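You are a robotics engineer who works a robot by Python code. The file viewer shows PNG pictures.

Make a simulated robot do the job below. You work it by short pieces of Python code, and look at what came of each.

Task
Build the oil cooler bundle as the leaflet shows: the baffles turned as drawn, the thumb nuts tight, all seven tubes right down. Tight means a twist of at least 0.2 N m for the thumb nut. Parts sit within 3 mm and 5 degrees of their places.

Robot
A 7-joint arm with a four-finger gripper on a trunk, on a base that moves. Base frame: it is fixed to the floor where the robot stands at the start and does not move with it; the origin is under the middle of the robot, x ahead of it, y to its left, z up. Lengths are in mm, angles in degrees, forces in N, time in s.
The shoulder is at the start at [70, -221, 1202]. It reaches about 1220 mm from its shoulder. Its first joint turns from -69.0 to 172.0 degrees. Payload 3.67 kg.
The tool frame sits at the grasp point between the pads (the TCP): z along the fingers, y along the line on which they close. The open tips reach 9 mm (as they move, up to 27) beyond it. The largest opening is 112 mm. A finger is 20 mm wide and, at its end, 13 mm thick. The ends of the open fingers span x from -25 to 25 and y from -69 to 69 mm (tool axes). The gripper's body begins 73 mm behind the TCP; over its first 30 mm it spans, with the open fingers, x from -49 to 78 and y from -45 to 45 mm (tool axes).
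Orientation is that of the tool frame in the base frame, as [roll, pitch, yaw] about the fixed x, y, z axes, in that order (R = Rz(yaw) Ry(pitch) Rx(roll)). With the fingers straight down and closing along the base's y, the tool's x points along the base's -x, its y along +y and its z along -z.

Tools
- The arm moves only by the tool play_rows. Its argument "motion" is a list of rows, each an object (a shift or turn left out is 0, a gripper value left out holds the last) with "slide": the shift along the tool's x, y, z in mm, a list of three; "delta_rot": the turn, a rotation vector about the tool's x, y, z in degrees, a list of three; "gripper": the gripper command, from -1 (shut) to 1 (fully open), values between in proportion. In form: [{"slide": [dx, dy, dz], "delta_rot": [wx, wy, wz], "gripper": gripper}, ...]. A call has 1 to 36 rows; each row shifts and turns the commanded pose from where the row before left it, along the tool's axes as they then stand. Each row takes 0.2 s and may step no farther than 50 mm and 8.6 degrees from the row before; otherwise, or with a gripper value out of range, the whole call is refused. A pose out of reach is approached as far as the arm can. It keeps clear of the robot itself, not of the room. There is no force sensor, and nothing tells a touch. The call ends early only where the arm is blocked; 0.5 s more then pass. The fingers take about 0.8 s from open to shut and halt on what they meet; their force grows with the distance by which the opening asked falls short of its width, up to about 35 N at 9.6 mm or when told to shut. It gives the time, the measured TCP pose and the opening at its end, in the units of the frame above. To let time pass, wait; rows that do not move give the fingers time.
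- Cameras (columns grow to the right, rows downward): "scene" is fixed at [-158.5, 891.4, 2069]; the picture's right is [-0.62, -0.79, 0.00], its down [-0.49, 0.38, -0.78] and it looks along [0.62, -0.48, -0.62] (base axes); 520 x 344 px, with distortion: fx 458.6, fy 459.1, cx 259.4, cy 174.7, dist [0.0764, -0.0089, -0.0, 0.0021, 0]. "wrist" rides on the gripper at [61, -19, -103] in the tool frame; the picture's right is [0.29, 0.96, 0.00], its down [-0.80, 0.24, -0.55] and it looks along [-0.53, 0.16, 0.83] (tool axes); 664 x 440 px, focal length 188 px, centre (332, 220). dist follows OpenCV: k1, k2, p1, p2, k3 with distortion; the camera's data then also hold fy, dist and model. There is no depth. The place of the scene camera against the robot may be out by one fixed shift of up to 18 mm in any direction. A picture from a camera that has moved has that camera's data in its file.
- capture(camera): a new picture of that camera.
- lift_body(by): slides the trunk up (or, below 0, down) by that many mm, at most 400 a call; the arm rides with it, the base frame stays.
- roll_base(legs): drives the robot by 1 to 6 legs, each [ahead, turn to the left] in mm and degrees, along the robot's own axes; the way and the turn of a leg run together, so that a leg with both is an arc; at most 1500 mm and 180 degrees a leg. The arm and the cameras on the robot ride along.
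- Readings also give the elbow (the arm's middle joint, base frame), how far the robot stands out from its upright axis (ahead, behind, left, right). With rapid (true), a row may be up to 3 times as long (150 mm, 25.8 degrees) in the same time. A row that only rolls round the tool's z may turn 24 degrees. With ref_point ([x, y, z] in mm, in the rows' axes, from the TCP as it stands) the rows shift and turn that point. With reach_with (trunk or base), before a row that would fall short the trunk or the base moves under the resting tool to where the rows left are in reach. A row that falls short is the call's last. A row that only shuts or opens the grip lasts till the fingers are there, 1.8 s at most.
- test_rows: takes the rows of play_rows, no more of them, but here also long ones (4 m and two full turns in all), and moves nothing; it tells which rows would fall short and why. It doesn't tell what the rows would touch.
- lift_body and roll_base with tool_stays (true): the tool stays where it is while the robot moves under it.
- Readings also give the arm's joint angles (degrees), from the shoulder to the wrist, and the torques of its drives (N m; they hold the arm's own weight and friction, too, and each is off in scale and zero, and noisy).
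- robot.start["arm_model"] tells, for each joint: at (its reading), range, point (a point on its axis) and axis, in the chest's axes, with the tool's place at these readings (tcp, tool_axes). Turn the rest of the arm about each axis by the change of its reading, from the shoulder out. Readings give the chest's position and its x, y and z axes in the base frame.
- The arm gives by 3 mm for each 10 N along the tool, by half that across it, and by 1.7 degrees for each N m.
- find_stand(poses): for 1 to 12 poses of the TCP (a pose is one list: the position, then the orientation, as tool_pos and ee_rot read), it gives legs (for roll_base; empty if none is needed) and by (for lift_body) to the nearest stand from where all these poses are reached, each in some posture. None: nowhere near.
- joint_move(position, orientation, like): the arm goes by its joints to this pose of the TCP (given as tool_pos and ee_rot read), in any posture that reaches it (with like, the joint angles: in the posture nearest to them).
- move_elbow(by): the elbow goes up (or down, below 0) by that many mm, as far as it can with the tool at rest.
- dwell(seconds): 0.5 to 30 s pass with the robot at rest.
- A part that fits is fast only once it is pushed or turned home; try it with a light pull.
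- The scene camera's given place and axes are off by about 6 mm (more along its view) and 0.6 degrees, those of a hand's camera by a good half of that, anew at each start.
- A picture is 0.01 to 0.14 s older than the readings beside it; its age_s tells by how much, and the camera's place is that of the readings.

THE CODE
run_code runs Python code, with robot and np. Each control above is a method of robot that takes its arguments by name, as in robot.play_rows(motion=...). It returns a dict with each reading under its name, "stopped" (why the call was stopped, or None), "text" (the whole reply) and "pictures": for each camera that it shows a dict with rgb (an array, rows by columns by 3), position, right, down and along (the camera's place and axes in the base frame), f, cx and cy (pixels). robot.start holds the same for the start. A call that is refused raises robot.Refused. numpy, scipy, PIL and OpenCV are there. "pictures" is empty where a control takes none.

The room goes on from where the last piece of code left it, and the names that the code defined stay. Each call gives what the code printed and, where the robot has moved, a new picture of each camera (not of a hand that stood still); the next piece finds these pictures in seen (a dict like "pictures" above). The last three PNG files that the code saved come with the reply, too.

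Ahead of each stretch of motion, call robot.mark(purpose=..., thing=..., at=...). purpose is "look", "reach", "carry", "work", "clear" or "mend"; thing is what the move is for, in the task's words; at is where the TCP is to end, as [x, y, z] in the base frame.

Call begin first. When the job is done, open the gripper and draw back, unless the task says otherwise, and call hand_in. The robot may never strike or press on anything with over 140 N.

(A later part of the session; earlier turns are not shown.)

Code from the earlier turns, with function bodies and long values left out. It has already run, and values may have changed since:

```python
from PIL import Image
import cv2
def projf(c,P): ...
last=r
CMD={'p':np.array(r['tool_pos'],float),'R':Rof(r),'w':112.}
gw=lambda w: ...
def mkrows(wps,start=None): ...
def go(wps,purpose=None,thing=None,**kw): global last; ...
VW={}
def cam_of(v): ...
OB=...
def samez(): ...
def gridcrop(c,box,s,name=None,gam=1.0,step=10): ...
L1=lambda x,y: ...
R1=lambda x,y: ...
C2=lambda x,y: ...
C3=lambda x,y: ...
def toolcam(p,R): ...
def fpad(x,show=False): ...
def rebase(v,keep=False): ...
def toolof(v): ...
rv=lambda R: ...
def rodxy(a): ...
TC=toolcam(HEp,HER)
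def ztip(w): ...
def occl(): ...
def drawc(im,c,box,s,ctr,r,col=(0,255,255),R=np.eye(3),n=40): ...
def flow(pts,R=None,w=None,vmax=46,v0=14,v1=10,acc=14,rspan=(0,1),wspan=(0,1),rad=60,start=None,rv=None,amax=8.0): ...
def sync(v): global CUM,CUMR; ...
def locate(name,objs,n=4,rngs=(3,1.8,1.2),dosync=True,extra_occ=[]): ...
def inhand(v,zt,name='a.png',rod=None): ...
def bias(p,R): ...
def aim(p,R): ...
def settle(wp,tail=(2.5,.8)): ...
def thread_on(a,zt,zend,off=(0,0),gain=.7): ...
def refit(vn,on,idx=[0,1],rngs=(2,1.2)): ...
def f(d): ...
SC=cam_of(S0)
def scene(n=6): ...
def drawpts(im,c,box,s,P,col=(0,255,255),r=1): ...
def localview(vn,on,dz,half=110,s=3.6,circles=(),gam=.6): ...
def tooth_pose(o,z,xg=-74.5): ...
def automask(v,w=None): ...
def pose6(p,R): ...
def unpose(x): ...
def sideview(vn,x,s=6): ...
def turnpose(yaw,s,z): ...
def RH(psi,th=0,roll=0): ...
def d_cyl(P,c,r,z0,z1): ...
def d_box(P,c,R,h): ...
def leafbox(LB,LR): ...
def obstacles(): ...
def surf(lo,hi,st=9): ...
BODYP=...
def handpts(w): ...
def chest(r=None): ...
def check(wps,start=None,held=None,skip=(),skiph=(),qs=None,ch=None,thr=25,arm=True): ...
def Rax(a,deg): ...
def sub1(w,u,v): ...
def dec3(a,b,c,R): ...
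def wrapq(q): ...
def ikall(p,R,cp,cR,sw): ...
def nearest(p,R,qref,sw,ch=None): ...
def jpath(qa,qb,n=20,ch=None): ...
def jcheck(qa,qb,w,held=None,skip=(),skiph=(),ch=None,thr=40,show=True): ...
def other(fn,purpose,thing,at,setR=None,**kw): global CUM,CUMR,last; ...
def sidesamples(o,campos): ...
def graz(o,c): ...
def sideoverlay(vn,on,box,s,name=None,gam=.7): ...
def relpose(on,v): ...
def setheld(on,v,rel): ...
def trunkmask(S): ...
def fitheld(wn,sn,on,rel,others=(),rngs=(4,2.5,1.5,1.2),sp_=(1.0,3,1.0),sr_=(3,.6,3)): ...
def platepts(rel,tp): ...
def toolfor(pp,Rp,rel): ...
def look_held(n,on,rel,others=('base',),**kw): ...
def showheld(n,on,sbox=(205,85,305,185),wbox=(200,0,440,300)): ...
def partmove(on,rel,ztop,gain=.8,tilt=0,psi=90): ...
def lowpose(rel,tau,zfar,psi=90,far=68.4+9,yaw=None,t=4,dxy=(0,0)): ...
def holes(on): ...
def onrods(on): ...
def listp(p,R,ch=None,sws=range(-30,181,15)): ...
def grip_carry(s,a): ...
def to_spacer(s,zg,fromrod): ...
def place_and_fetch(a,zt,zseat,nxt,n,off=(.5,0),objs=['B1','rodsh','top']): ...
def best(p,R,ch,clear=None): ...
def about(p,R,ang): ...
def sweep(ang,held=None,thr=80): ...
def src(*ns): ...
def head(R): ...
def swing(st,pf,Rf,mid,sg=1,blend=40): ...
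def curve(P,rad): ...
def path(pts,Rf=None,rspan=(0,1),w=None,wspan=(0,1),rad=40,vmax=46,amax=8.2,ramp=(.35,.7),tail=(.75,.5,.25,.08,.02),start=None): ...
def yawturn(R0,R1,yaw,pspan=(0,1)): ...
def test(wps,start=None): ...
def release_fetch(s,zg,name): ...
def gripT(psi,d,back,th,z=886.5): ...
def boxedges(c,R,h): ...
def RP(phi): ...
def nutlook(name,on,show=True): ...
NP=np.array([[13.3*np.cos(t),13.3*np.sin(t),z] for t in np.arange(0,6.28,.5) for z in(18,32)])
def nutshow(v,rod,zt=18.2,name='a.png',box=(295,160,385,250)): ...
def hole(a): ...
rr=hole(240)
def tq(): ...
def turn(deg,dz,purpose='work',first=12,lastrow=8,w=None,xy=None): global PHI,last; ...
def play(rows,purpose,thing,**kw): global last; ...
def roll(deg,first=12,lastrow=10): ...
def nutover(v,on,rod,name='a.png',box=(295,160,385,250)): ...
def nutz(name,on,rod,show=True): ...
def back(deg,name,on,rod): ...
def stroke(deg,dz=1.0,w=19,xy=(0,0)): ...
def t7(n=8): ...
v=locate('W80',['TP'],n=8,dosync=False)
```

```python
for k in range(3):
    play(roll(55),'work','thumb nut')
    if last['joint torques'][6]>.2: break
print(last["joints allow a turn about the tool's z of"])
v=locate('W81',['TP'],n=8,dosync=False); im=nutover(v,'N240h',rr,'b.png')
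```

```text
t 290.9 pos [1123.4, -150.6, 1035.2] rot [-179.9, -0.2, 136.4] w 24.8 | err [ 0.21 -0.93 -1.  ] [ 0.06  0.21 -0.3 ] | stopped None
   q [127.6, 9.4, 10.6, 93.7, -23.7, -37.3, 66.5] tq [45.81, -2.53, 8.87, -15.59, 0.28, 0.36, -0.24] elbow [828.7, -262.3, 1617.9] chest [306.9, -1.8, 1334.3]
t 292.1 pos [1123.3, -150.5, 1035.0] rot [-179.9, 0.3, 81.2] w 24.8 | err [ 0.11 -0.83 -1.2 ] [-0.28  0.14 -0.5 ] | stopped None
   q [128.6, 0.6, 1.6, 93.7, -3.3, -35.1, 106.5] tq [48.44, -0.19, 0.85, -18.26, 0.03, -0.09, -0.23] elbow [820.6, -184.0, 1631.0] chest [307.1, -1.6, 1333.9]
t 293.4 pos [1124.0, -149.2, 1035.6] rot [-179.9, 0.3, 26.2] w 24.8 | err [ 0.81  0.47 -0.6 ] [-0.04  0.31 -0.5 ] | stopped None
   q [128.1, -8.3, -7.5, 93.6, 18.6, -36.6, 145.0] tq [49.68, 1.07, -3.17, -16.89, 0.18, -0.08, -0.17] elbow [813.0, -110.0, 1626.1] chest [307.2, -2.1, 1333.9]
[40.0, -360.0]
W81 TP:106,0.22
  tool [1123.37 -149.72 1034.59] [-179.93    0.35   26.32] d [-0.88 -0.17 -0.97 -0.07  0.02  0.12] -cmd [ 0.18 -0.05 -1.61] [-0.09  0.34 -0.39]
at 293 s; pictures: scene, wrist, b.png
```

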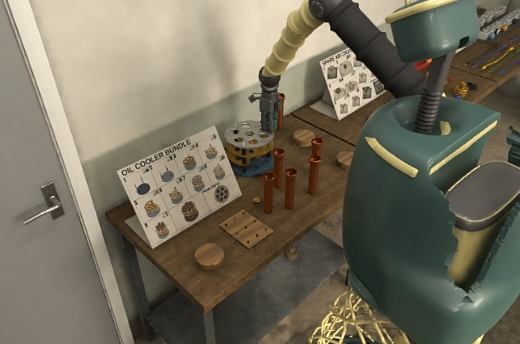

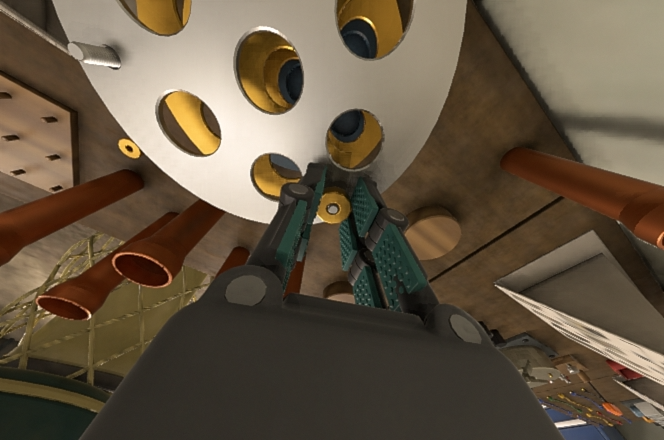

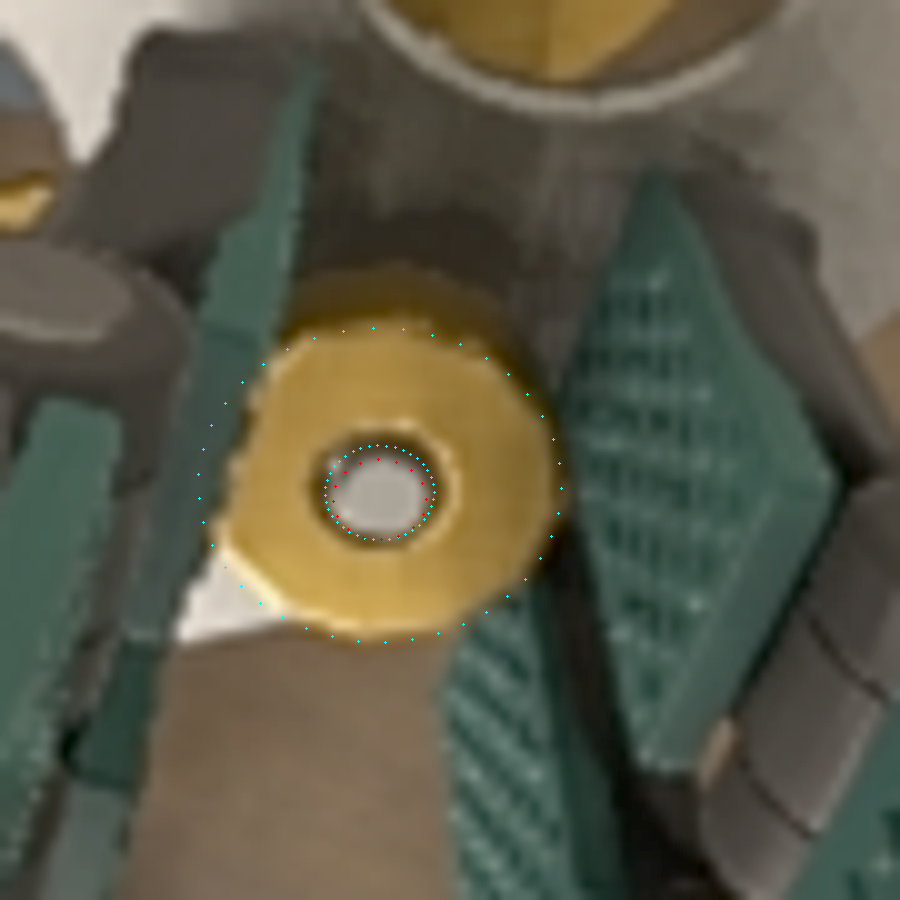

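```python
v=back(270,'W82','N240h',rr)
stroke(60,.3)
for k in range(4):
    if last['joint torques'][6]>.15: break
    play(roll(50),'work','thumb nut')
v=locate('W83',['TP'],n=8,dosync=False); im=nutover(v,'N240h',rr,'b.png')
```

```text
t 296.8 pos [1123.3, -149.1, 1037.3] rot [179.7, -0.1, -63.3] w 37.5 | err [0.11 0.57 1.1 ] [-0.22  0.22 -0.  ] | stopped None
   q [117.9, 30.4, 37.9, 93.8, -63.4, -55.0, -68.5] tq [44.67, -3.62, 19.52, -9.5, 0.04, 0.21, -0.09] elbow [827.3, -426.7, 1524.6] chest [304.5, -0.3, 1332.6]
W82 TP:140,0.19
  tool [1123.34 -150.07 1036.26] [179.55  -0.26 -63.57] d [ 0.26 -0.68 -0.67 -0.22  0.08 -0.24] -cmd [ 0.15 -0.4   0.06] [-0.43  0.29 -0.27] 
  nut top 1016.07 change -2.97 {('W82', 'N240h'): (14, 0.08)} | tcp above it 20.2 off [-0.76  0.25]
t 299.1 pos [1123.5, -149.5, 1036.6] rot [179.8, -0.1, -123.5] w 24.9 | err [0.31 0.17 0.7 ] [ 0.03  0.22 -0.2 ] | stopped None
   q [122.2, 24.5, 28.6, 93.8, -53.5, -48.3, -13.8] tq [45.38, -3.61, 12.21, -12.28, -0.03, -0.8, -0.11] elbow [830.4, -378.8, 1564.2] chest [304.7, -0.0, 1332.4]
t 300.2 pos [1123.5, -149.6, 1036.4] rot [-179.9, -0.1, -173.4] w 24.9 | err [0.31 0.07 0.5 ] [-0.11  0.09 -0.1 ] | stopped None
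   q [125.3, 18.0, 20.2, 93.8, -41.9, -42.4, 29.1] tq [44.25, -3.25, 11.2, -11.35, 0.39, -0.3, -0.08] elbow [830.1, -332.0, 1595.7] chest [304.5, 0.2, 1332.9]
t 301.3 pos [1123.5, -150.6, 1035.5] rot [-179.6, 0.1, 136.5] w 24.4 | err [ 0.31 -0.93 -0.4 ] [-0.36  0.2  -0.2 ] | stopped None
   q [127.6, 9.9, 11.2, 93.7, -25.3, -37.7, 67.7] tq [45.51, -0.86, 6.8, -15.06, 0.05, -0.01, -0.07] elbow [827.1, -263.4, 1618.6] chest [305.2, 0.7, 1333.2]
t 302.6 pos [1123.4, -150.5, 1035.2] rot [-179.9, 0.2, 86.6] w 24.4 | err [ 0.21 -0.83 -0.7 ] [-0.19  0.11 -0.1 ] | stopped None
   q [128.6, 1.8, 2.9, 93.8, -6.3, -35.0, 103.5] tq [46.77, -2.24, 4.8, -15.78, 0.44, -0.02, 0.08] elbow [822.8, -197.4, 1629.4] chest [305.6, -0.7, 1332.2]
t 303.8 pos [1123.4, -150.6, 1035.3] rot [-180.0, 0.2, 36.5] w 24.4 | err [ 0.21 -0.93 -0.6 ] [-0.12  0.16 -0.2 ] | stopped None
   q [128.5, -6.2, -5.4, 93.8, 13.7, -35.8, 138.4] tq [46.55, -0.11, -2.42, -15.24, 0.28, -0.15, -0.13] elbow [814.4, -127.7, 1625.9] chest [306.8, -1.0, 1331.4]
W83 TP:79,0.26
  tool [1122.27 -149.41 1034.75] [-179.81    0.32   36.46] d [-1.33  0.21 -0.62  0.08  0.2   0.03] -cmd [-0.92  0.26 -1.15] [-0.04  0.37 -0.24]
at 304 s; pictures: scene, wrist, a.png, b.png
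```

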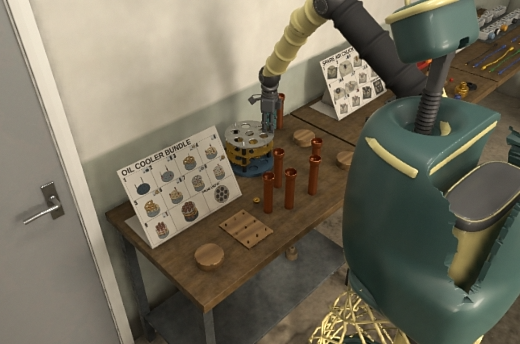

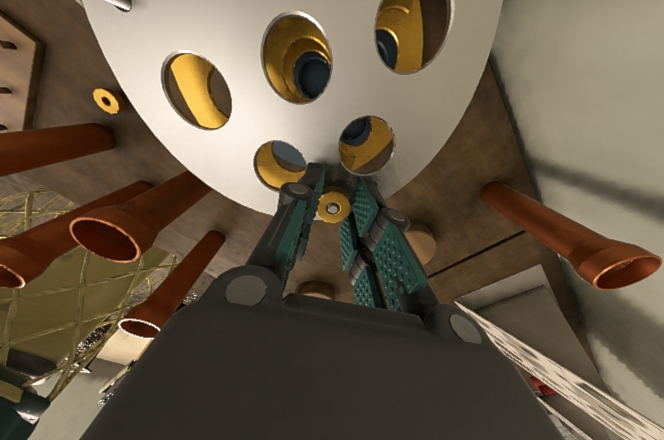

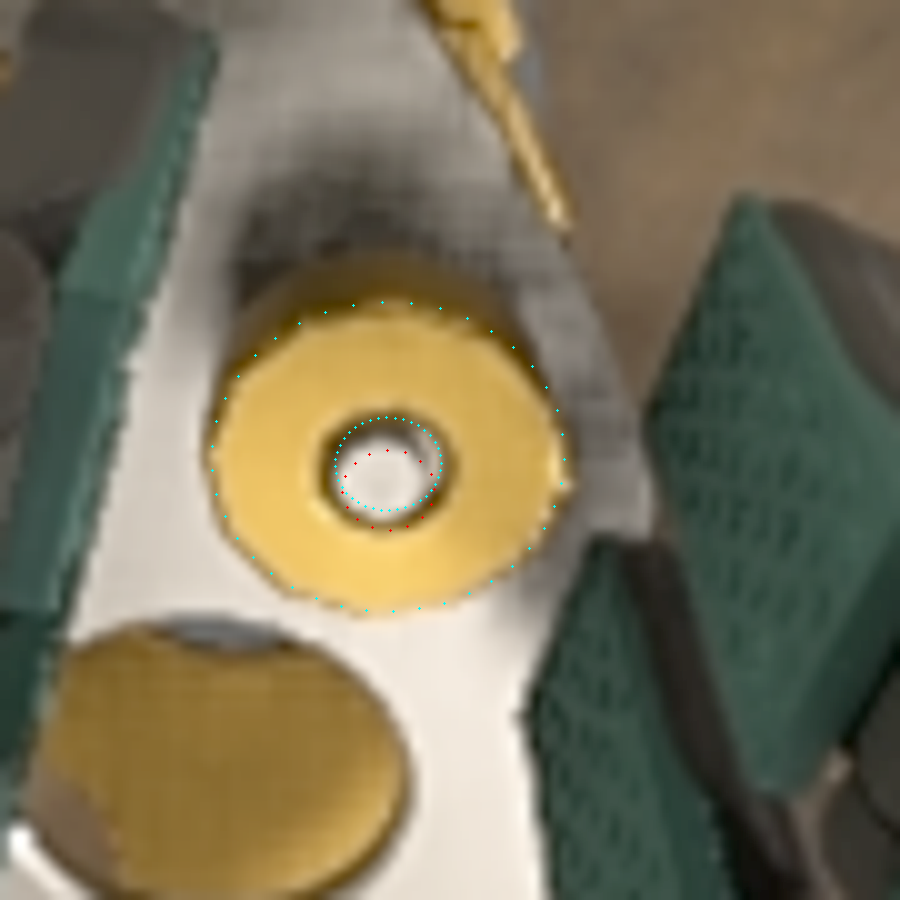

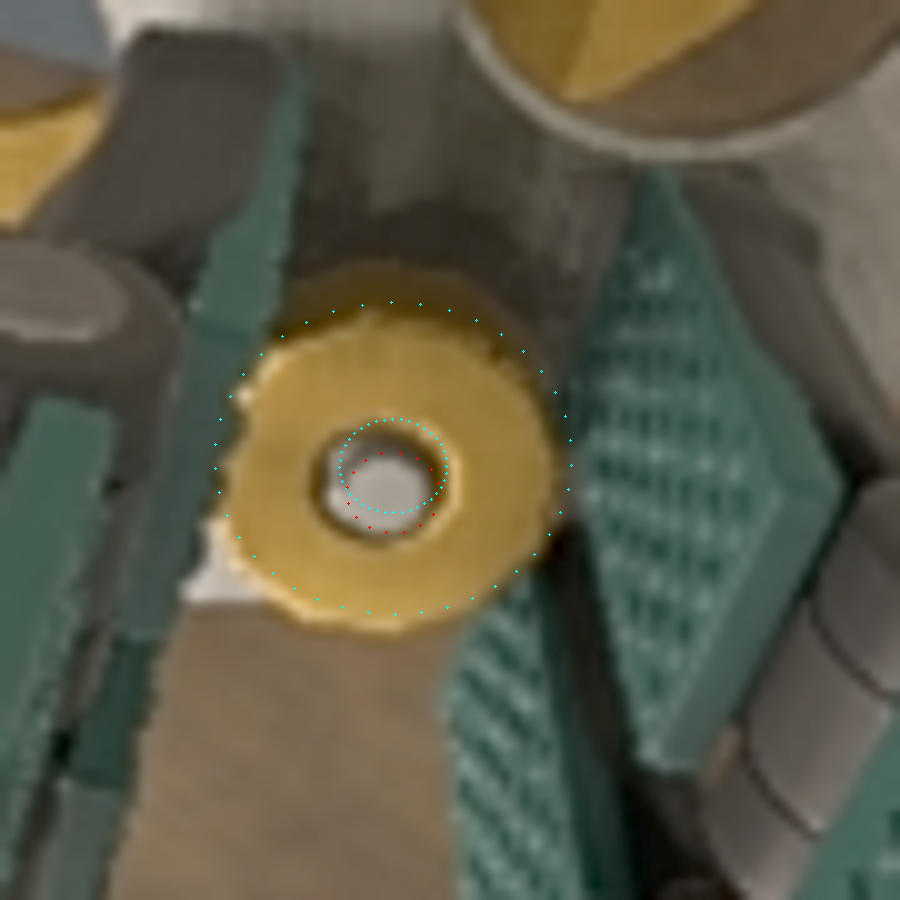

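```python
from scipy.ndimage import map_coordinates, gaussian_filter1d
def polar(v,ztop=None,rod=None,s=1):
    p,R=toolof(v); c0=R.T@(np.r_[rod,ztop]-p); th=np.radians(np.arange(0,360,1.)); r=np.arange(9,17,.05)
    P=np.stack([c0[0]+np.outer(r,np.cos(th)),c0[1]+np.outer(r,np.sin(th)),np.full((len(r),len(th)),c0[2])],-1).reshape(-1,3)
    uv=projf(TC,P); f=v['flt'] if v['flt'].ndim==3 else v['rgb'].astype(float)
    return np.stack([map_coordinates(f[...,k],[uv[:,1],uv[:,0]],order=3) for k in range(3)],-1).reshape(len(r),len(th),3),r
ims=[]
for k,z in(('W79',1019),('W80',1018.3),('W81',1017.7),('W82',1017.5),('W83',1017.3)):
    A,r=polar(VW[k],z,rr); A=A/A.max()*255; ims.append(cv2.resize(np.clip(A,0,255).astype(np.uint8),(1080,160)))
Image.fromarray(np.vstack(ims)).save('a.png')
```

```text
at 304 s; pictures: a.png
```

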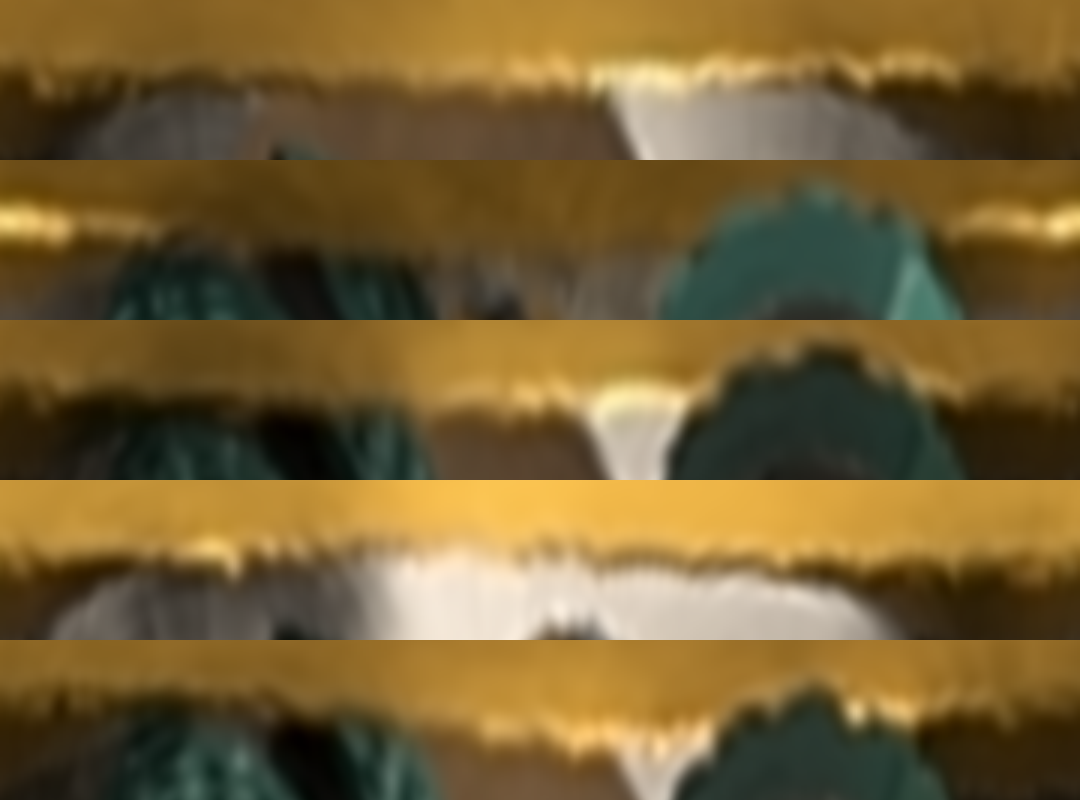

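```python
def t7(n=4):
    a=[robot.dwell(seconds=.5)['joint torques'][6] for _ in range(n)]; return a,round(float(np.mean(a)),2)
print(t7(4))
play([{'gripper':gw(12)},{'delta_rot':[0,0,10]},{'delta_rot':[0,0,10]}],'work','thumb nut')
print(t7(4))
v=locate('W84',['TP'],n=8,dosync=False); im=nutover(v,'N240h',rr,'b.png')
```

```text
([-0.22, -0.14, -0.12, 0.0], -0.12)
t 307.1 pos [1123.4, -150.6, 1035.2] rot [179.9, 0.2, 16.9] w 24.4 | err [ 0.21 -0.93 -0.7 ] [-0.15  0.16  0.2 ] | stopped None
   q [128.0, -9.7, -9.0, 93.8, 21.8, -36.9, 152.0] tq [46.98, 2.6, -7.42, -14.62, -0.13, 0.07, -0.05] elbow [812.3, -99.1, 1623.5] chest [305.4, 0.4, 1333.3]
([0.03, -0.28, -0.34, -0.46], -0.26)
W84 TP:120,0.23
  tool [1123.12 -149.66 1034.61] [179.83   0.19  16.75] d [-0.02  0.4  -0.35 -0.11 -0.03 -0.03] -cmd [-0.07  0.01 -1.29] [-0.22  0.14  0.05]
at 309 s; pictures: scene, wrist, b.png
```

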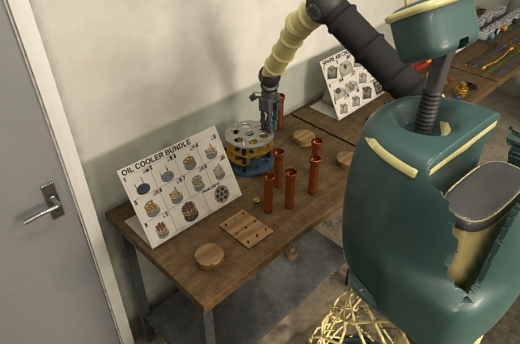

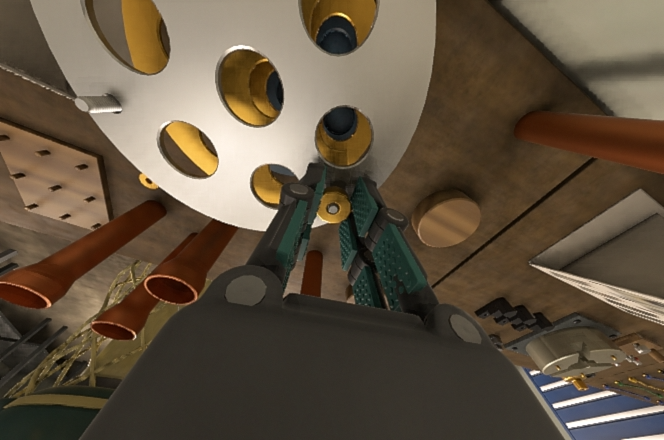

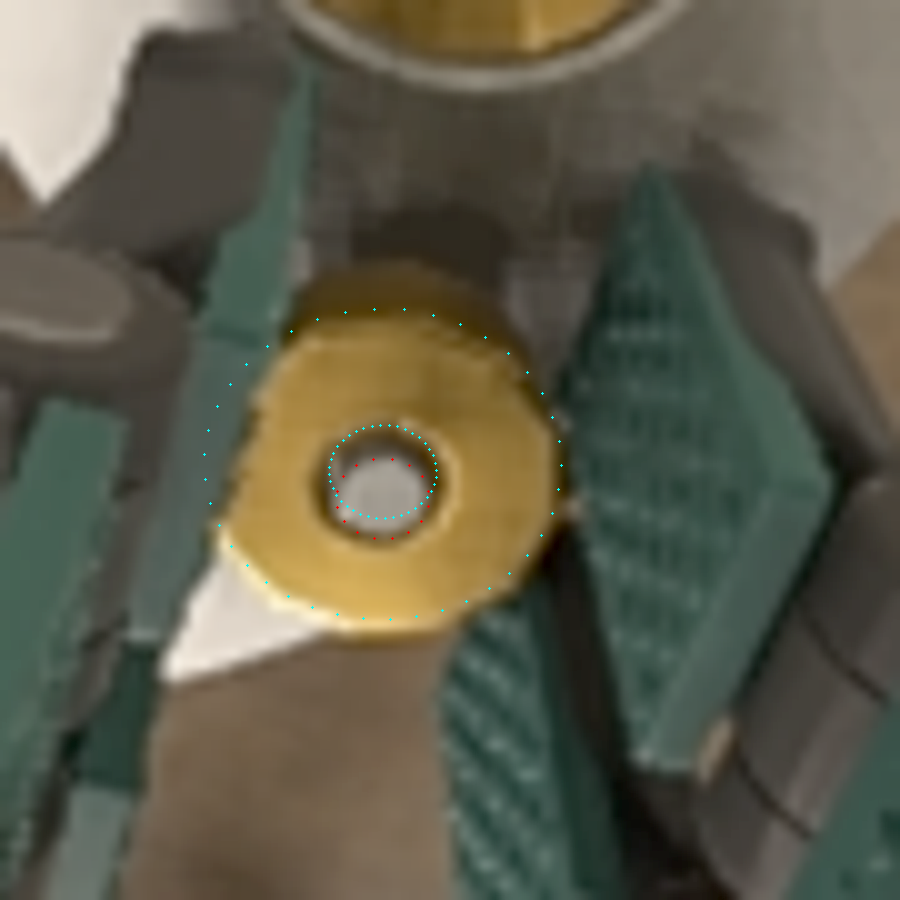

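```python
play([{'delta_rot':[0,0,a]} for a in(2,2,2,1.5,1,.7,.4)],'work','thumb nut')
print(t7(3))
v=locate('W85',['TP'],n=12,dosync=False)
box=(312,186,356,230)
Image.fromarray(np.hstack([gridcrop(VW[k],box,10,gam=.8) for k in('W83','W84','W85')])).save('a.png')
```

```text
t 310.7 pos [1123.4, -150.6, 1035.0] rot [179.8, 0.2, 7.8] w 24.4 | err [ 0.21 -0.93 -0.9 ] [-0.22  0.17  0.7 ] | stopped None
   q [127.8, -10.9, -10.1, 93.8, 24.1, -37.4, 159.4] tq [48.75, 2.21, -4.45, -18.4, 0.63, -0.3, 0.42] elbow [809.8, -89.9, 1619.0] chest [306.8, -1.0, 1333.9]
([0.26, 0.0, -0.26], 0.0)
W85 TP:133,0.22
  tool [1123.18 -149.64 1034.42] [179.64   0.17   7.48] d [-0.15  0.25  0.11 -0.15  0.03 -0.07] -cmd [-0.01  0.03 -1.48] [-0.38  0.12  0.38]
at 312 s; pictures: scene, wrist, a.png
```

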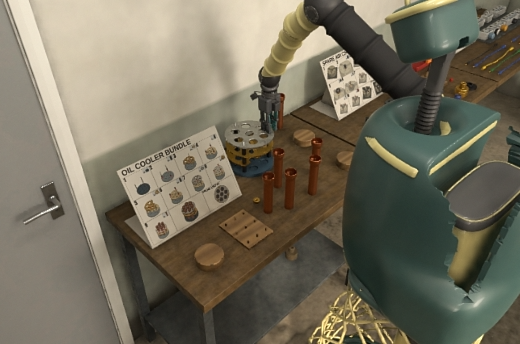

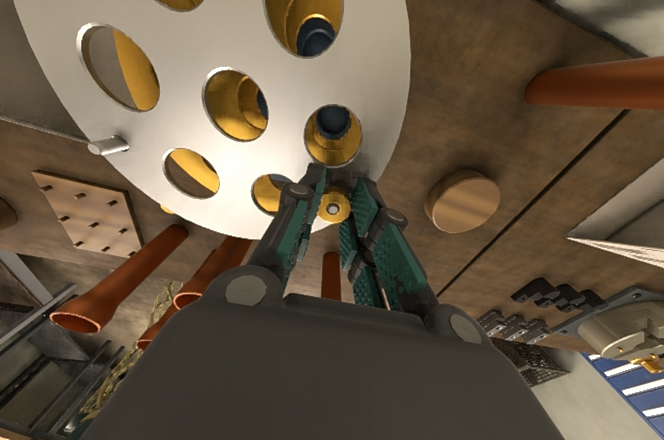

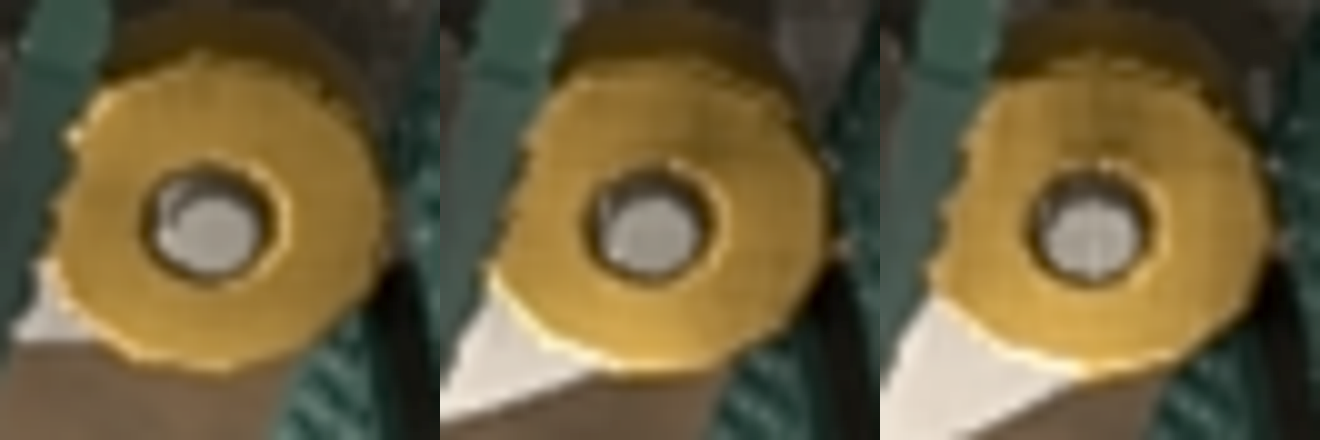

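```python
for z in np.unique(BODYP[:,2].round(0)):
    B=BODYP[BODYP[:,2].round(0)==z]; print(z,len(B),B[:,:2].min(0),B[:,:2].max(0))
S=scene(12); VW['S85']=S
def handview(sk,wk,s=14,draw=True):
    p,R=toolof(VW[wk]); uv=projf(SC,(p+R@[0,0,-100])[None])[0]; box=(int(uv[0]-22),int(uv[1]-26),int(uv[0]+22),int(uv[1]+26))
    im=gridcrop(VW[sk],box,s,gam=.6)
    if draw: drawpts(im,SC,box,s,BODYP@R.T+p)
    return im
Image.fromarray(np.vstack([np.hstack([handview(a,b,9,d) for a,b in(('S85','W85'),('S64','W64'),('S63','W63'))]) for d in(0,1)])).save('a.png')
```

```text
-136.0 88 [-30. -42.] [30. 42.]
-130.0 45 [ 28. -38.] [86. -4.]
-127.0 34 [-30. -42.] [30. 42.]
-122.0 16 [ 58. -38.] [86. -6.]
-121.0 14 [ 28. -28.] [58. -4.]
-119.0 34 [-30. -42.] [30. 42.]
-113.0 16 [ 58. -38.] [86. -6.]
-112.0 20 [ 28. -28.] [58. -4.]
-110.0 34 [-30. -42.] [30. 42.]
-104.0 16 [ 58. -38.] [86. -6.]
-103.0 24 [-49. -20.] [-30.  20.]
-102.0 34 [-30. -42.] [30. 42.]
-96.0 25 [ 58. -38.] [86. -6.]
-94.0 16 [-49. -20.] [-30.  20.]
-93.0 34 [-30. -42.] [30. 42.]
-85.0 50 [-49. -42.] [30. 42.]
-76.0 112 [-49. -42.] [30. 42.]
at 312 s; pictures: a.png
```

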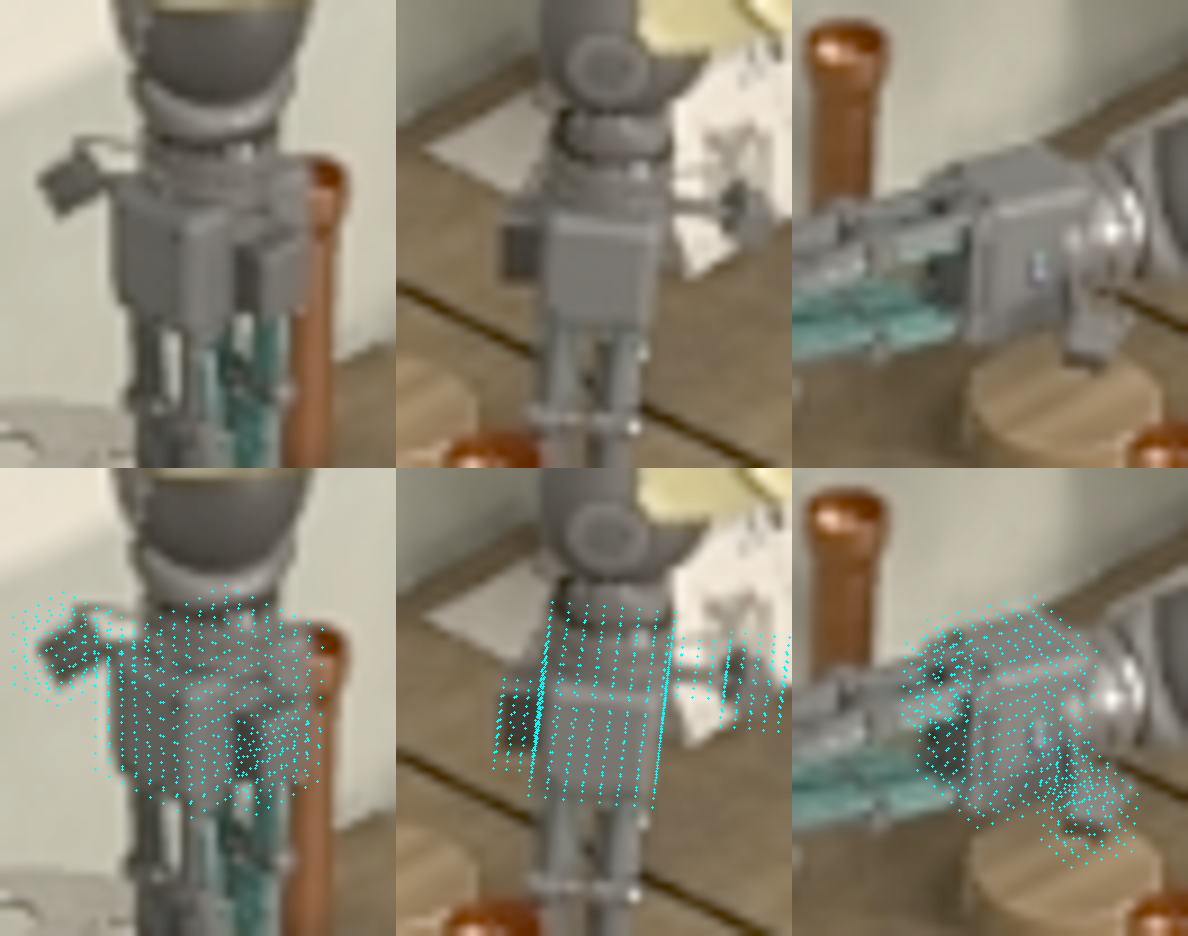

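```python
def fast(wp): return [dict(w_,a=25.5) for w_ in wp]
OB['N240']=dict(type='nut',pose=np.r_[hole(240),1017.8,0,0,0.]); OB['N240h']['gone']=True
sync(VW['W85'])
n1=OB['nut1']['pose']
for phi in(-195,-180,-165):
  for off in(14,):
    Rg=RP(phi); pg=np.r_[n1[:2],881.5]+Rg@[off,0,0]; print(phi,pg); check([dict(p=pg+[0,0,.1],R=Rg)],start=dict(p=pg,R=Rg,w=40),thr=40,arm=False)
Rg=RP(-180); pg=np.r_[n1[:2],881.5]+Rg@[14,0,0]
c0=CMD['p'].copy(); st1=dict(CMD,w=40)
ph=pg+Rg@[14,0,0]; ph[2]=1075
wpA=fast(path([[c0[0],c0[1],1098],[ph[0],ph[1]-6,1098],ph],yawturn(CMD['R'],Rg,359.6),rspan=(.1,.97),start=st1,amax=22,vmax=24,rad=[35,20],ramp=(.4,.8),tail=(.7,.35,.1)))
q=check(wpA,start=st1,thr=40,arm=False); test(wpA)
_,st2=mkrows(wpA,st1)
wpB=path([[ph[0],ph[1],935],pg+[0,0,24]+Rg@[3,0,0]],start=st2,vmax=36,rad=20)
check(wpB,start=st2,thr=40,arm=False); listp(pg,Rg,sws=range(0,61,15))
```

```text
-195 [944.59  69.45 881.5 ]
1 rows; near: {('hand', 'bench'): (4.1, 0), ('hand', 'leaflet'): (30.6, 0), ('hand', 'nut1'): (6.7, 0), ('hand', 'tA'): (9.9, 0), ('neck', 'tA'): (20.9, 0)}
-180 [945.49  65.9  881.5 ]
1 rows; near: {('hand', 'bench'): (4.1, 0), ('hand', 'leaflet'): (26.5, 0), ('hand', 'nut1'): (6.7, 0), ('hand', 'tA'): (12.6, 0), ('neck', 'tA'): (21.3, 0)}
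-165 [945.44  62.25 881.5 ]
1 rows; near: {('hand', 'bench'): (4.1, 0), ('hand', 'leaflet'): (19.4, 0), ('hand', 'nut1'): (6.7, 0), ('hand', 'tA'): (11.0, 0), ('neck', 'tA'): (21.0, 0)}
21 rows; near: {('hand', 'rod240'): (16.8, 0), ('hand', 'TP'): (8.9, 0), ('hand', 'N240'): (7.1, 0)}
21 every row is in reach
10 rows; near: {('hand', 'tA'): (10.3, 9), ('hand', 'leaflet'): (31.0, 9), ('hand', 'nut1'): (17.0, 9), ('hand', 'bench'): (28.0, 9), ('neck', 'tA'): (29.9, 9)}
 sw 0 [ 122.  -19.   12.  106.   -0.  -14. -160.] margin 4 elbow [ 812.   -2. 1560.]
 sw 15 [ 119.   -8.   20.  106.  -48.  -19. -119.] margin 15 elbow [ 852.  -91. 1548.]
 sw 15 [119.  -8.  20. 106. 132.  19.  61.] margin 15 elbow [ 852.  -91. 1548.]
 sw 30 [ 114.    2.   30.  106.  -70.  -30. -103.] margin 25 elbow [ 882. -178. 1513.]
 sw 30 [114.   2.  30. 106. 110.  30.  77.] margin 25 elbow [ 882. -178. 1513.]
 sw 45 [107.  12.  40. 106. -83. -42. -99.] margin 35 elbow [ 899. -257. 1457.]
 sw 45 [107.  12.  40. 106.  97.  42.  81.] margin 35 elbow [ 899. -257. 1457.]
 sw 60 [ 98.  19.  52. 106. -92. -54. -98.] margin 38 elbow [ 902. -322. 1384.]
 sw 60 [ 98.  19.  52. 106.  88.  54.  82.] margin 38 elbow [ 902. -322. 1384.]
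at 312 s; pictures: scene, wrist
```

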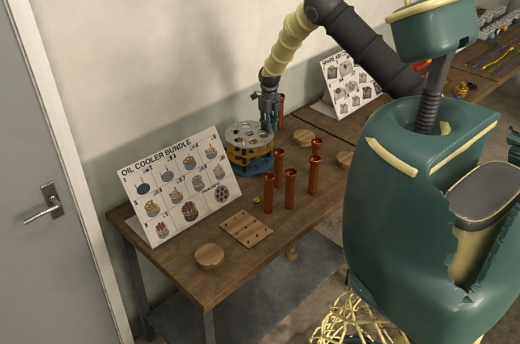

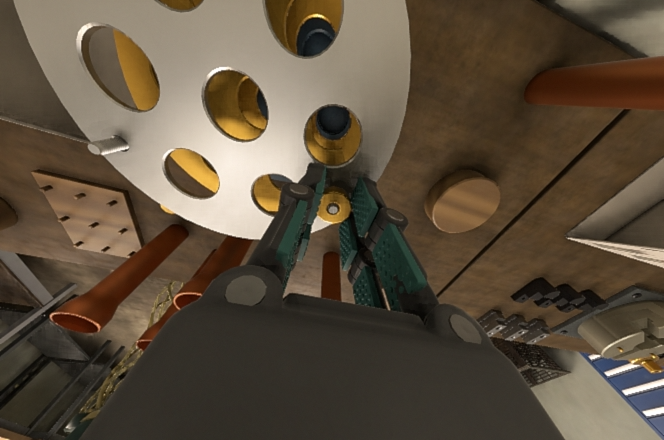

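```python
go([dict(w=40)],'clear','thumb nut')
go(wpA,'reach','thumb nut',rapid=True)
v=locate('W86',['TP','B2','B1'],n=6)
pe=pg+[0,0,24]+Rg@[11,0,0]
wpB=path([[ph[0],ph[1],950],pe],Rg,vmax=36,rad=20)
check(wpB,thr=30,arm=False)
print(ph-CMD['p'])
assert np.linalg.norm(ph-CMD['p'])<8
go(wpB,'reach','thumb nut')
v=locate('W87',['TP','B2','B1'],n=6); a=nutlook('W87b','nut1')
```

```text
t 312.9 pos [1123.0, -149.4, 1036.8] rot [179.7, 0.2, 6.8] w 40.4 | err [-0.18  0.24  2.38] [ 0.06  0.04 -0.68] | stopped None
   q [127.9, -11.1, -10.3, 93.8, 24.5, -37.5, 160.1] tq [44.44, 1.17, -5.94, -14.83, 0.14, 0.02, -0.28] elbow [809.4, -87.0, 1619.4] chest [305.7, -0.1, 1332.6]
t 317.4 pos [959.3, 70.8, 1077.1] rot [180.0, -0.1, 6.3] w 40.4 | err [-0.1   3.26  2.1 ] [ 0.01 -0.1  -0.4 ] | stopped None
   q [117.0, 20.6, 53.7, 109.9, -72.2, -58.7, -105.7] tq [42.2, -0.34, 19.79, -6.6, -0.08, 0.15, -0.15] elbow [855.1, -333.6, 1539.7] chest [306.2, -0.6, 1331.4]
W86 TP:69,0.21 B2:10,0.53
  tool [ 959.93   69.86 1077.05] [179.92  -0.1    6.27] d [-0.26 -0.24  0.27 -0.09 -0.   -0.05] -cmd [0.53 2.33 2.05] [-0.07 -0.11 -0.43] cum [-3.26  0.57  2.98] [-0.15 -0.14  0.3 ]
10 rows; near: {('hand', 'tA'): (18.3, 9), ('hand', 'leaflet'): (24.0, 9), ('hand', 'nut1'): (16.9, 9), ('hand', 'bench'): (28.0, 9)}
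[-0.53 -2.33 -2.05]
t 319.7 pos [957.3, 66.6, 906.2] rot [180.0, 0.1, 6.7] w 40.4 | err [ 0.88 -0.59  0.7 ] [-0.01  0.1   0.  ] | stopped None
   q [105.1, 15.6, 46.0, 105.5, -84.0, -48.4, -100.5] tq [42.84, -0.82, 18.95, -4.25, 0.18, -0.05, -0.29] elbow [896.6, -288.6, 1443.1] chest [305.4, 0.1, 1334.6]
Traceback (most recent call last):
  File "code139", line 10, in <module>
    v=locate('W87',['TP','B2','B1'],n=6); a=nutlook('W87b','nut1')
  File "code23", line 8, in locate
    for rg in rngs: out=adjust([(name,o) for o in objs],rg,{name:(.7,.15)},{},[],verbose=False)
                        ~~~~~~^^^^^^^^^^^^^^^^^^^^^^^^^^^^^^^^^^^^^^^^^^^^^^^^^^^^^^^^^^^^^^^^^
ValueError: need at least one array to concatenate
at 320 s; pictures: scene, wrist
```

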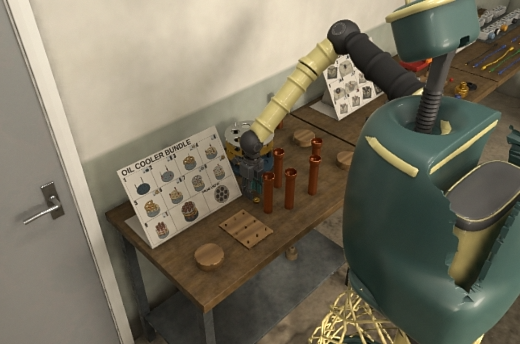

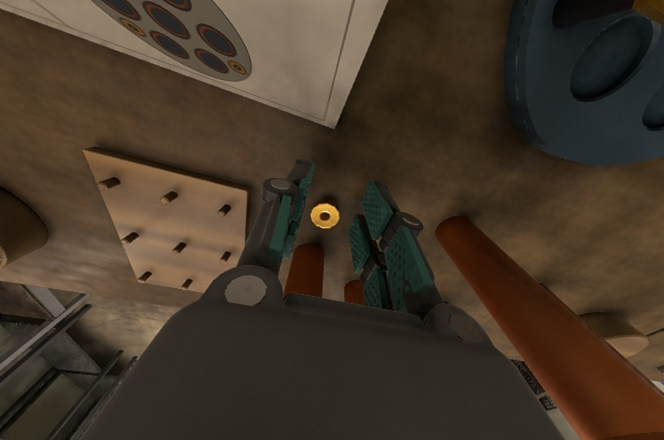

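```python
a=nutlook('W87','nut1')
v=VW['W87']; box=(260,190,380,310); im=gridcrop(v,box,8,gam=.6); c=cam_of(v)
for z in(850.5,900): drawc(im,c,box,8,[*OB['tA']['pose'][:2],z],18,(255,0,0))
Image.fromarray(im).save('b.png')
```

```text
refit nut1 [932.04  64.77 863.5    0.     0.     0.  ] [0.45 0.5  0.   0.   0.   0.  ] {('W87', 'nut1'): (13, 0.15)}
  nut in tool [-25.14  -0.49  42.35] tool [957.1   67.2  905.83]
at 320 s; pictures: a.png, b.png
```

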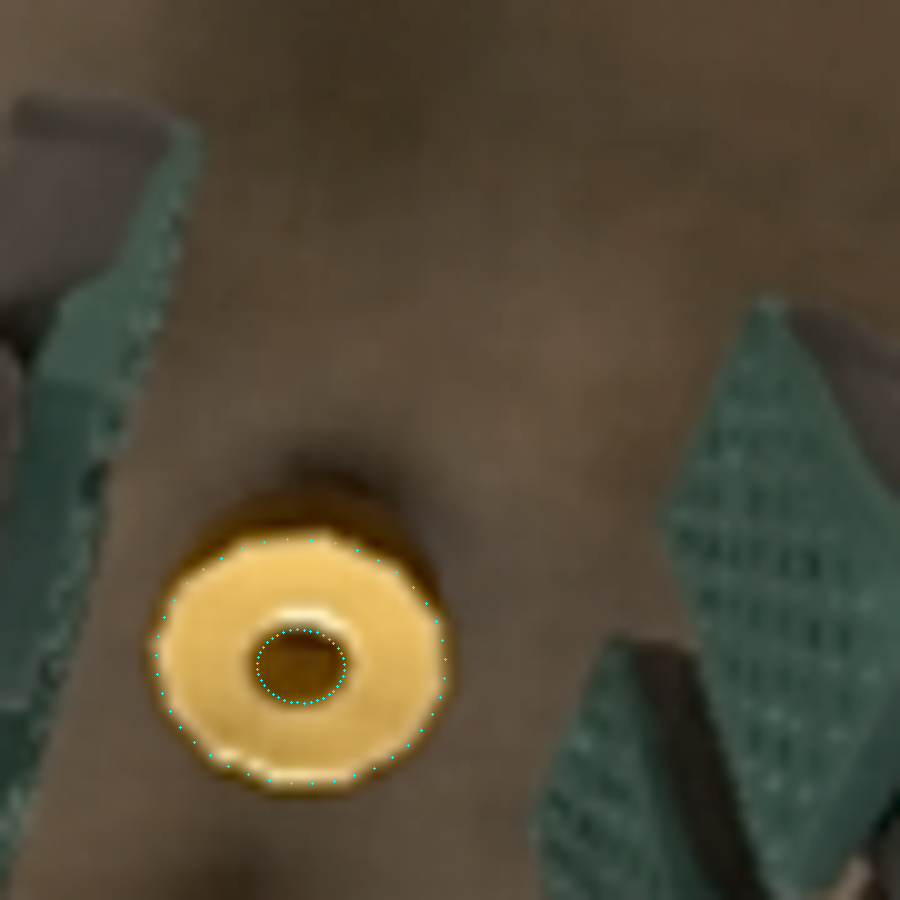

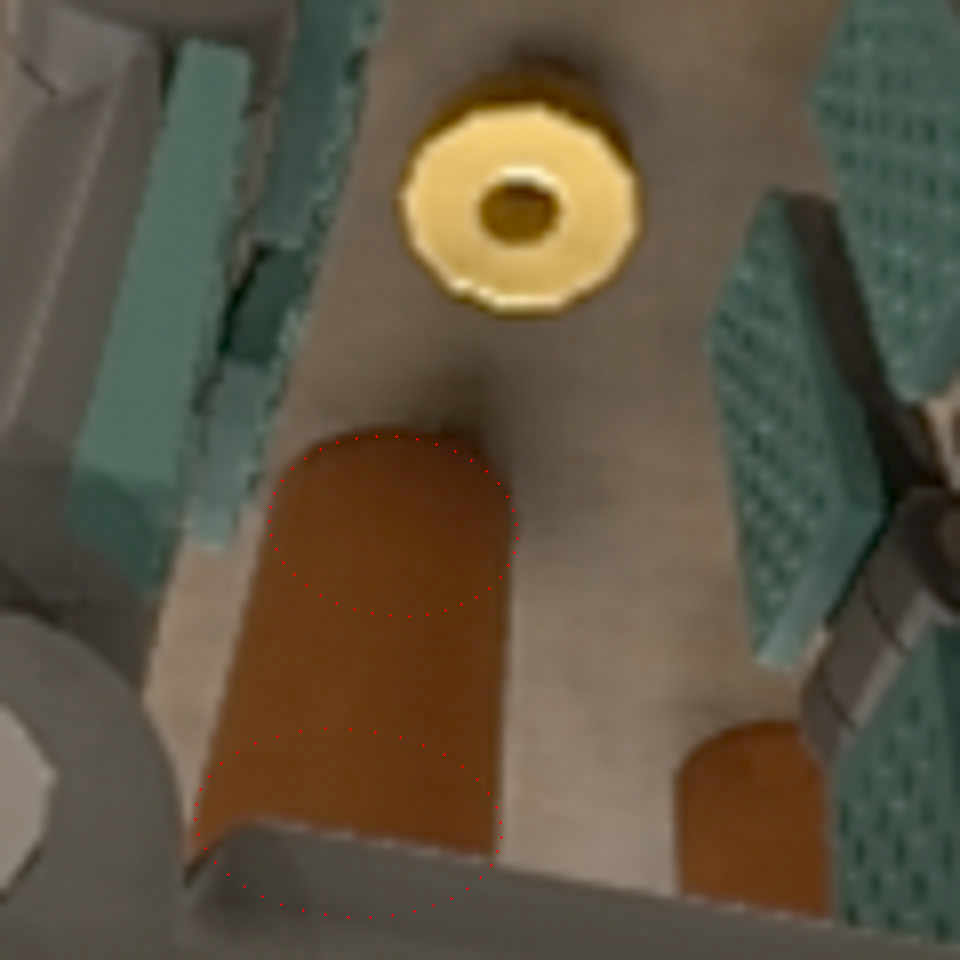

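```python
n1=OB['nut1']['pose']; pg=np.r_[n1[:2],881.8]+Rg@[14.5,0,0]
wp=path([pg+[0,0,8]+Rg@[2,0,0],pg],Rg,rad=6,vmax=10,ramp=(.5,),tail=(.7,.35,.12,.02)); check(wp,thr=20,arm=False)
go(wp,'reach','thumb nut')
a=nutlook('W88','nut1')
```

```text
6 rows; near: {('hand', 'nut1'): (6.7, 2), ('hand', 'tA'): (12.6, 1), ('hand', 'bench'): (4.3, 5)}
t 321.1 pos [945.6, 65.8, 881.7] rot [180.0, 0.1, 6.7] w 40.4 | err [-0.84 -0.66 -0.1 ] [-0.01  0.1   0.  ] | stopped None
   q [103.5, 15.1, 45.1, 105.8, -86.6, -47.2, -98.2] tq [44.25, 0.49, 19.02, -2.82, -0.07, 0.01, -0.17] elbow [899.8, -286.2, 1426.3] chest [305.4, -0.4, 1332.7]
refit nut1 [931.15  64.2  863.5    0.     0.     0.  ] [-0.89 -0.56  0.    0.    0.    0.  ] {('W88', 'nut1'): (14, 0.16)}
  nut in tool [-15.    -0.67  17.68] tool [946.16  65.29 881.15]
at 321 s; pictures: scene, wrist, a.png
```

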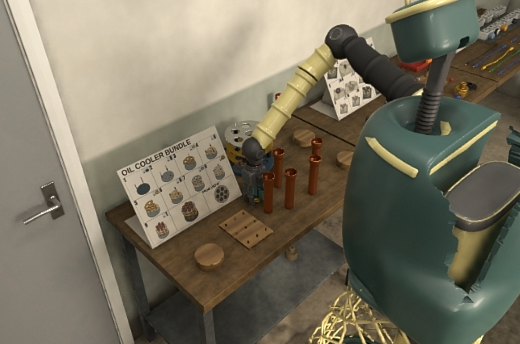

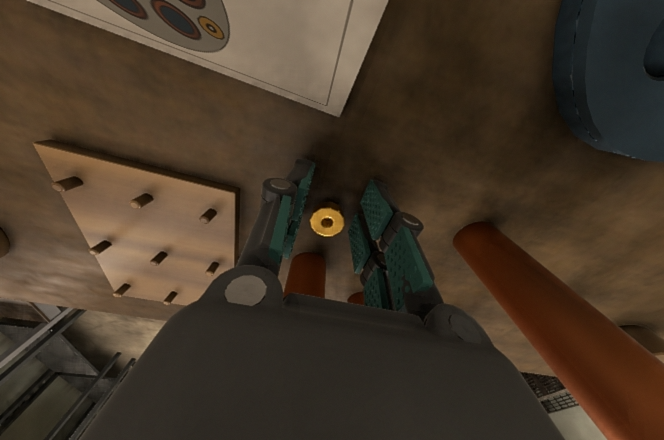

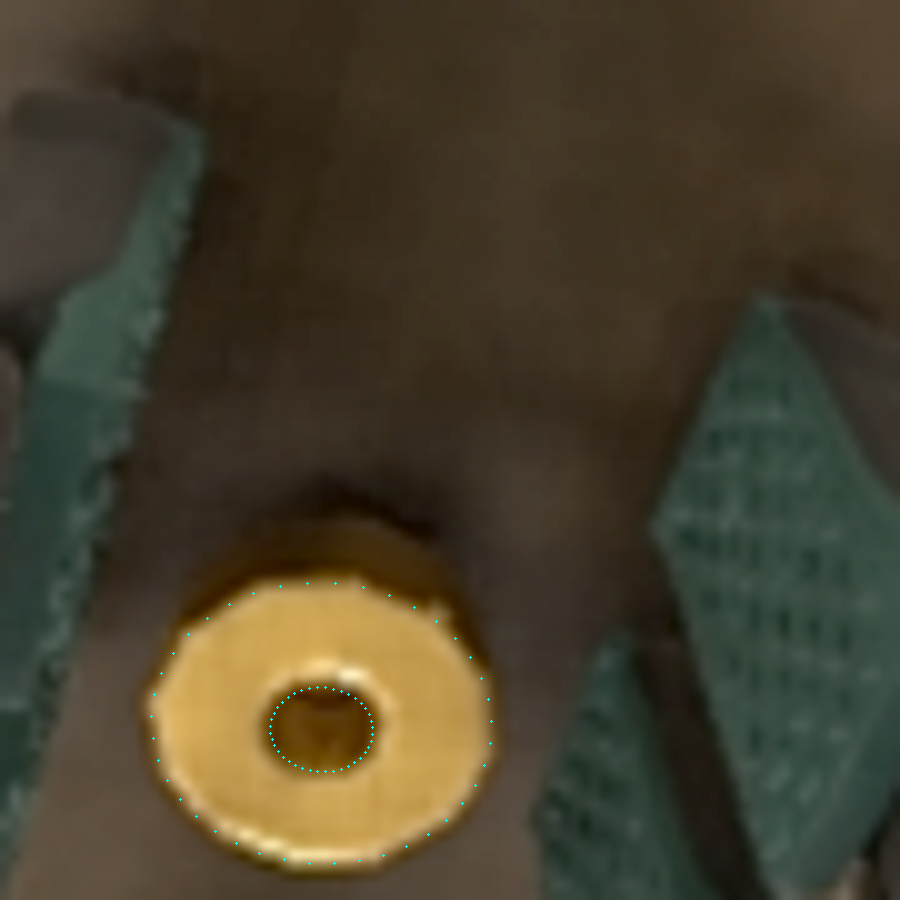

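```python
go([dict(w=33),dict(w=28),dict(w=14,n=2),dict(n=1)],'reach','thumb nut')
assert 22<last['width']<29
OB['nut1']['gone']=True
rr=hole(120); c0=CMD['p'].copy(); Rn=RP(-190); ph=np.r_[rr,1061]+Rn@[15,0,0]
wp=path([c0+[14,0,28],[c0[0]+22,c0[1]-14,1080],[ph[0],ph[1],1082],ph],Rn,rspan=(.3,.9),rad=[14,70,18],ramp=(.15,.35,.6,.85),tail=(.7,.45,.22,.08,.02))
check(wp,held=NP+[-15,0,0],thr=25)
go(wp,'carry','thumb nut')
v=locate('W89',['TP'],n=8)
OB['N120h']=dict(type='nut',pose=np.r_[CMD['p']+CMD['R']@[-15,0,17.7],0,0,0.]); refit('W89','N120h',rngs=(3,2,1.2))
an=CMD['R'].T@(OB['N120h']['pose'][:3]-CMD['p']); print(an,rr-OB['N120h']['pose'][:2])
im=nutover(v,'N120h',rr,None,(285,170,375,260)); drawc(im,cam_of(v),(285,170,375,260),10,[*rr,1003.5],4.6,(255,0,0),n=16); Image.fromarray(im).save('a.png')
```

```text
t 323.4 pos [946.8, 67.2, 880.2] rot [180.0, 0.2, 6.7] w 26.9 | err [ 0.64  1.91 -0.95] [-0.03  0.09 -0.02] | stopped None
   q [103.5, 15.1, 45.2, 105.6, -86.3, -47.2, -98.5] tq [43.18, -0.75, 19.6, -3.3, 0.1, 0.17, -0.34] elbow [900.1, -285.6, 1425.7] chest [305.4, -0.4, 1332.7]
14 rows; near: {('hand', 'bench'): (5.9, 0), ('hand', 'leaflet'): (21.7, 1), ('hand', 'tA'): (14.3, 1), ('neck', 'tA'): (23.8, 0), ('held', 'bench'): (1.0, 0), ('held', 'rod120'): (13.1, 13), ('hand', 'rod120'): (14.4, 13)}
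  q min [ 103.96   15.42   45.38   90.19  -85.84  -64.98 -136.48    0.  ] max [115.49  24.26  54.77 108.9  -69.09 -47.53 -99.03   0.  ] end [ 110.09   23.8    54.34   90.19  -69.66  -64.16 -136.33    0.  ] elbow [ 870.84 -360.68 1480.26]
t 326.7 pos [1118.7, 1.7, 1061.6] rot [-179.9, 0.2, 16.5] w 26.9 | err [ 1.81 -0.9   0.6 ] [ 0.04  0.22 -0.2 ] | stopped None
   q [110.6, 23.5, 53.6, 90.2, -68.9, -63.7, -136.4] tq [47.38, -1.54, 21.41, -9.13, 0.04, 0.11, -0.07] elbow [871.2, -356.6, 1482.3] chest [305.9, -0.6, 1331.5]
W89 TP:172,0.23
  tool [1117.44    2.64 1060.86] [-179.67    0.24   16.44] d [-0.24  0.74  0.17  0.15  0.13 -0.04] -cmd [ 0.55  0.03 -0.14] [ 0.25  0.32 -0.26] cum [-2.31 -0.54  2.51] [0.09 0.33 0.03]
refit N120h [1104.04   -1.28 1043.22    0.      0.      0.  ] [1.08 0.25 0.   0.   0.   0.  ] {('W89', 'N120h'): (9, 0.35)}
[-13.89   0.07  17.7 ] [-1.52 -0.42]
at 327 s; pictures: scene, wrist, a.png
```

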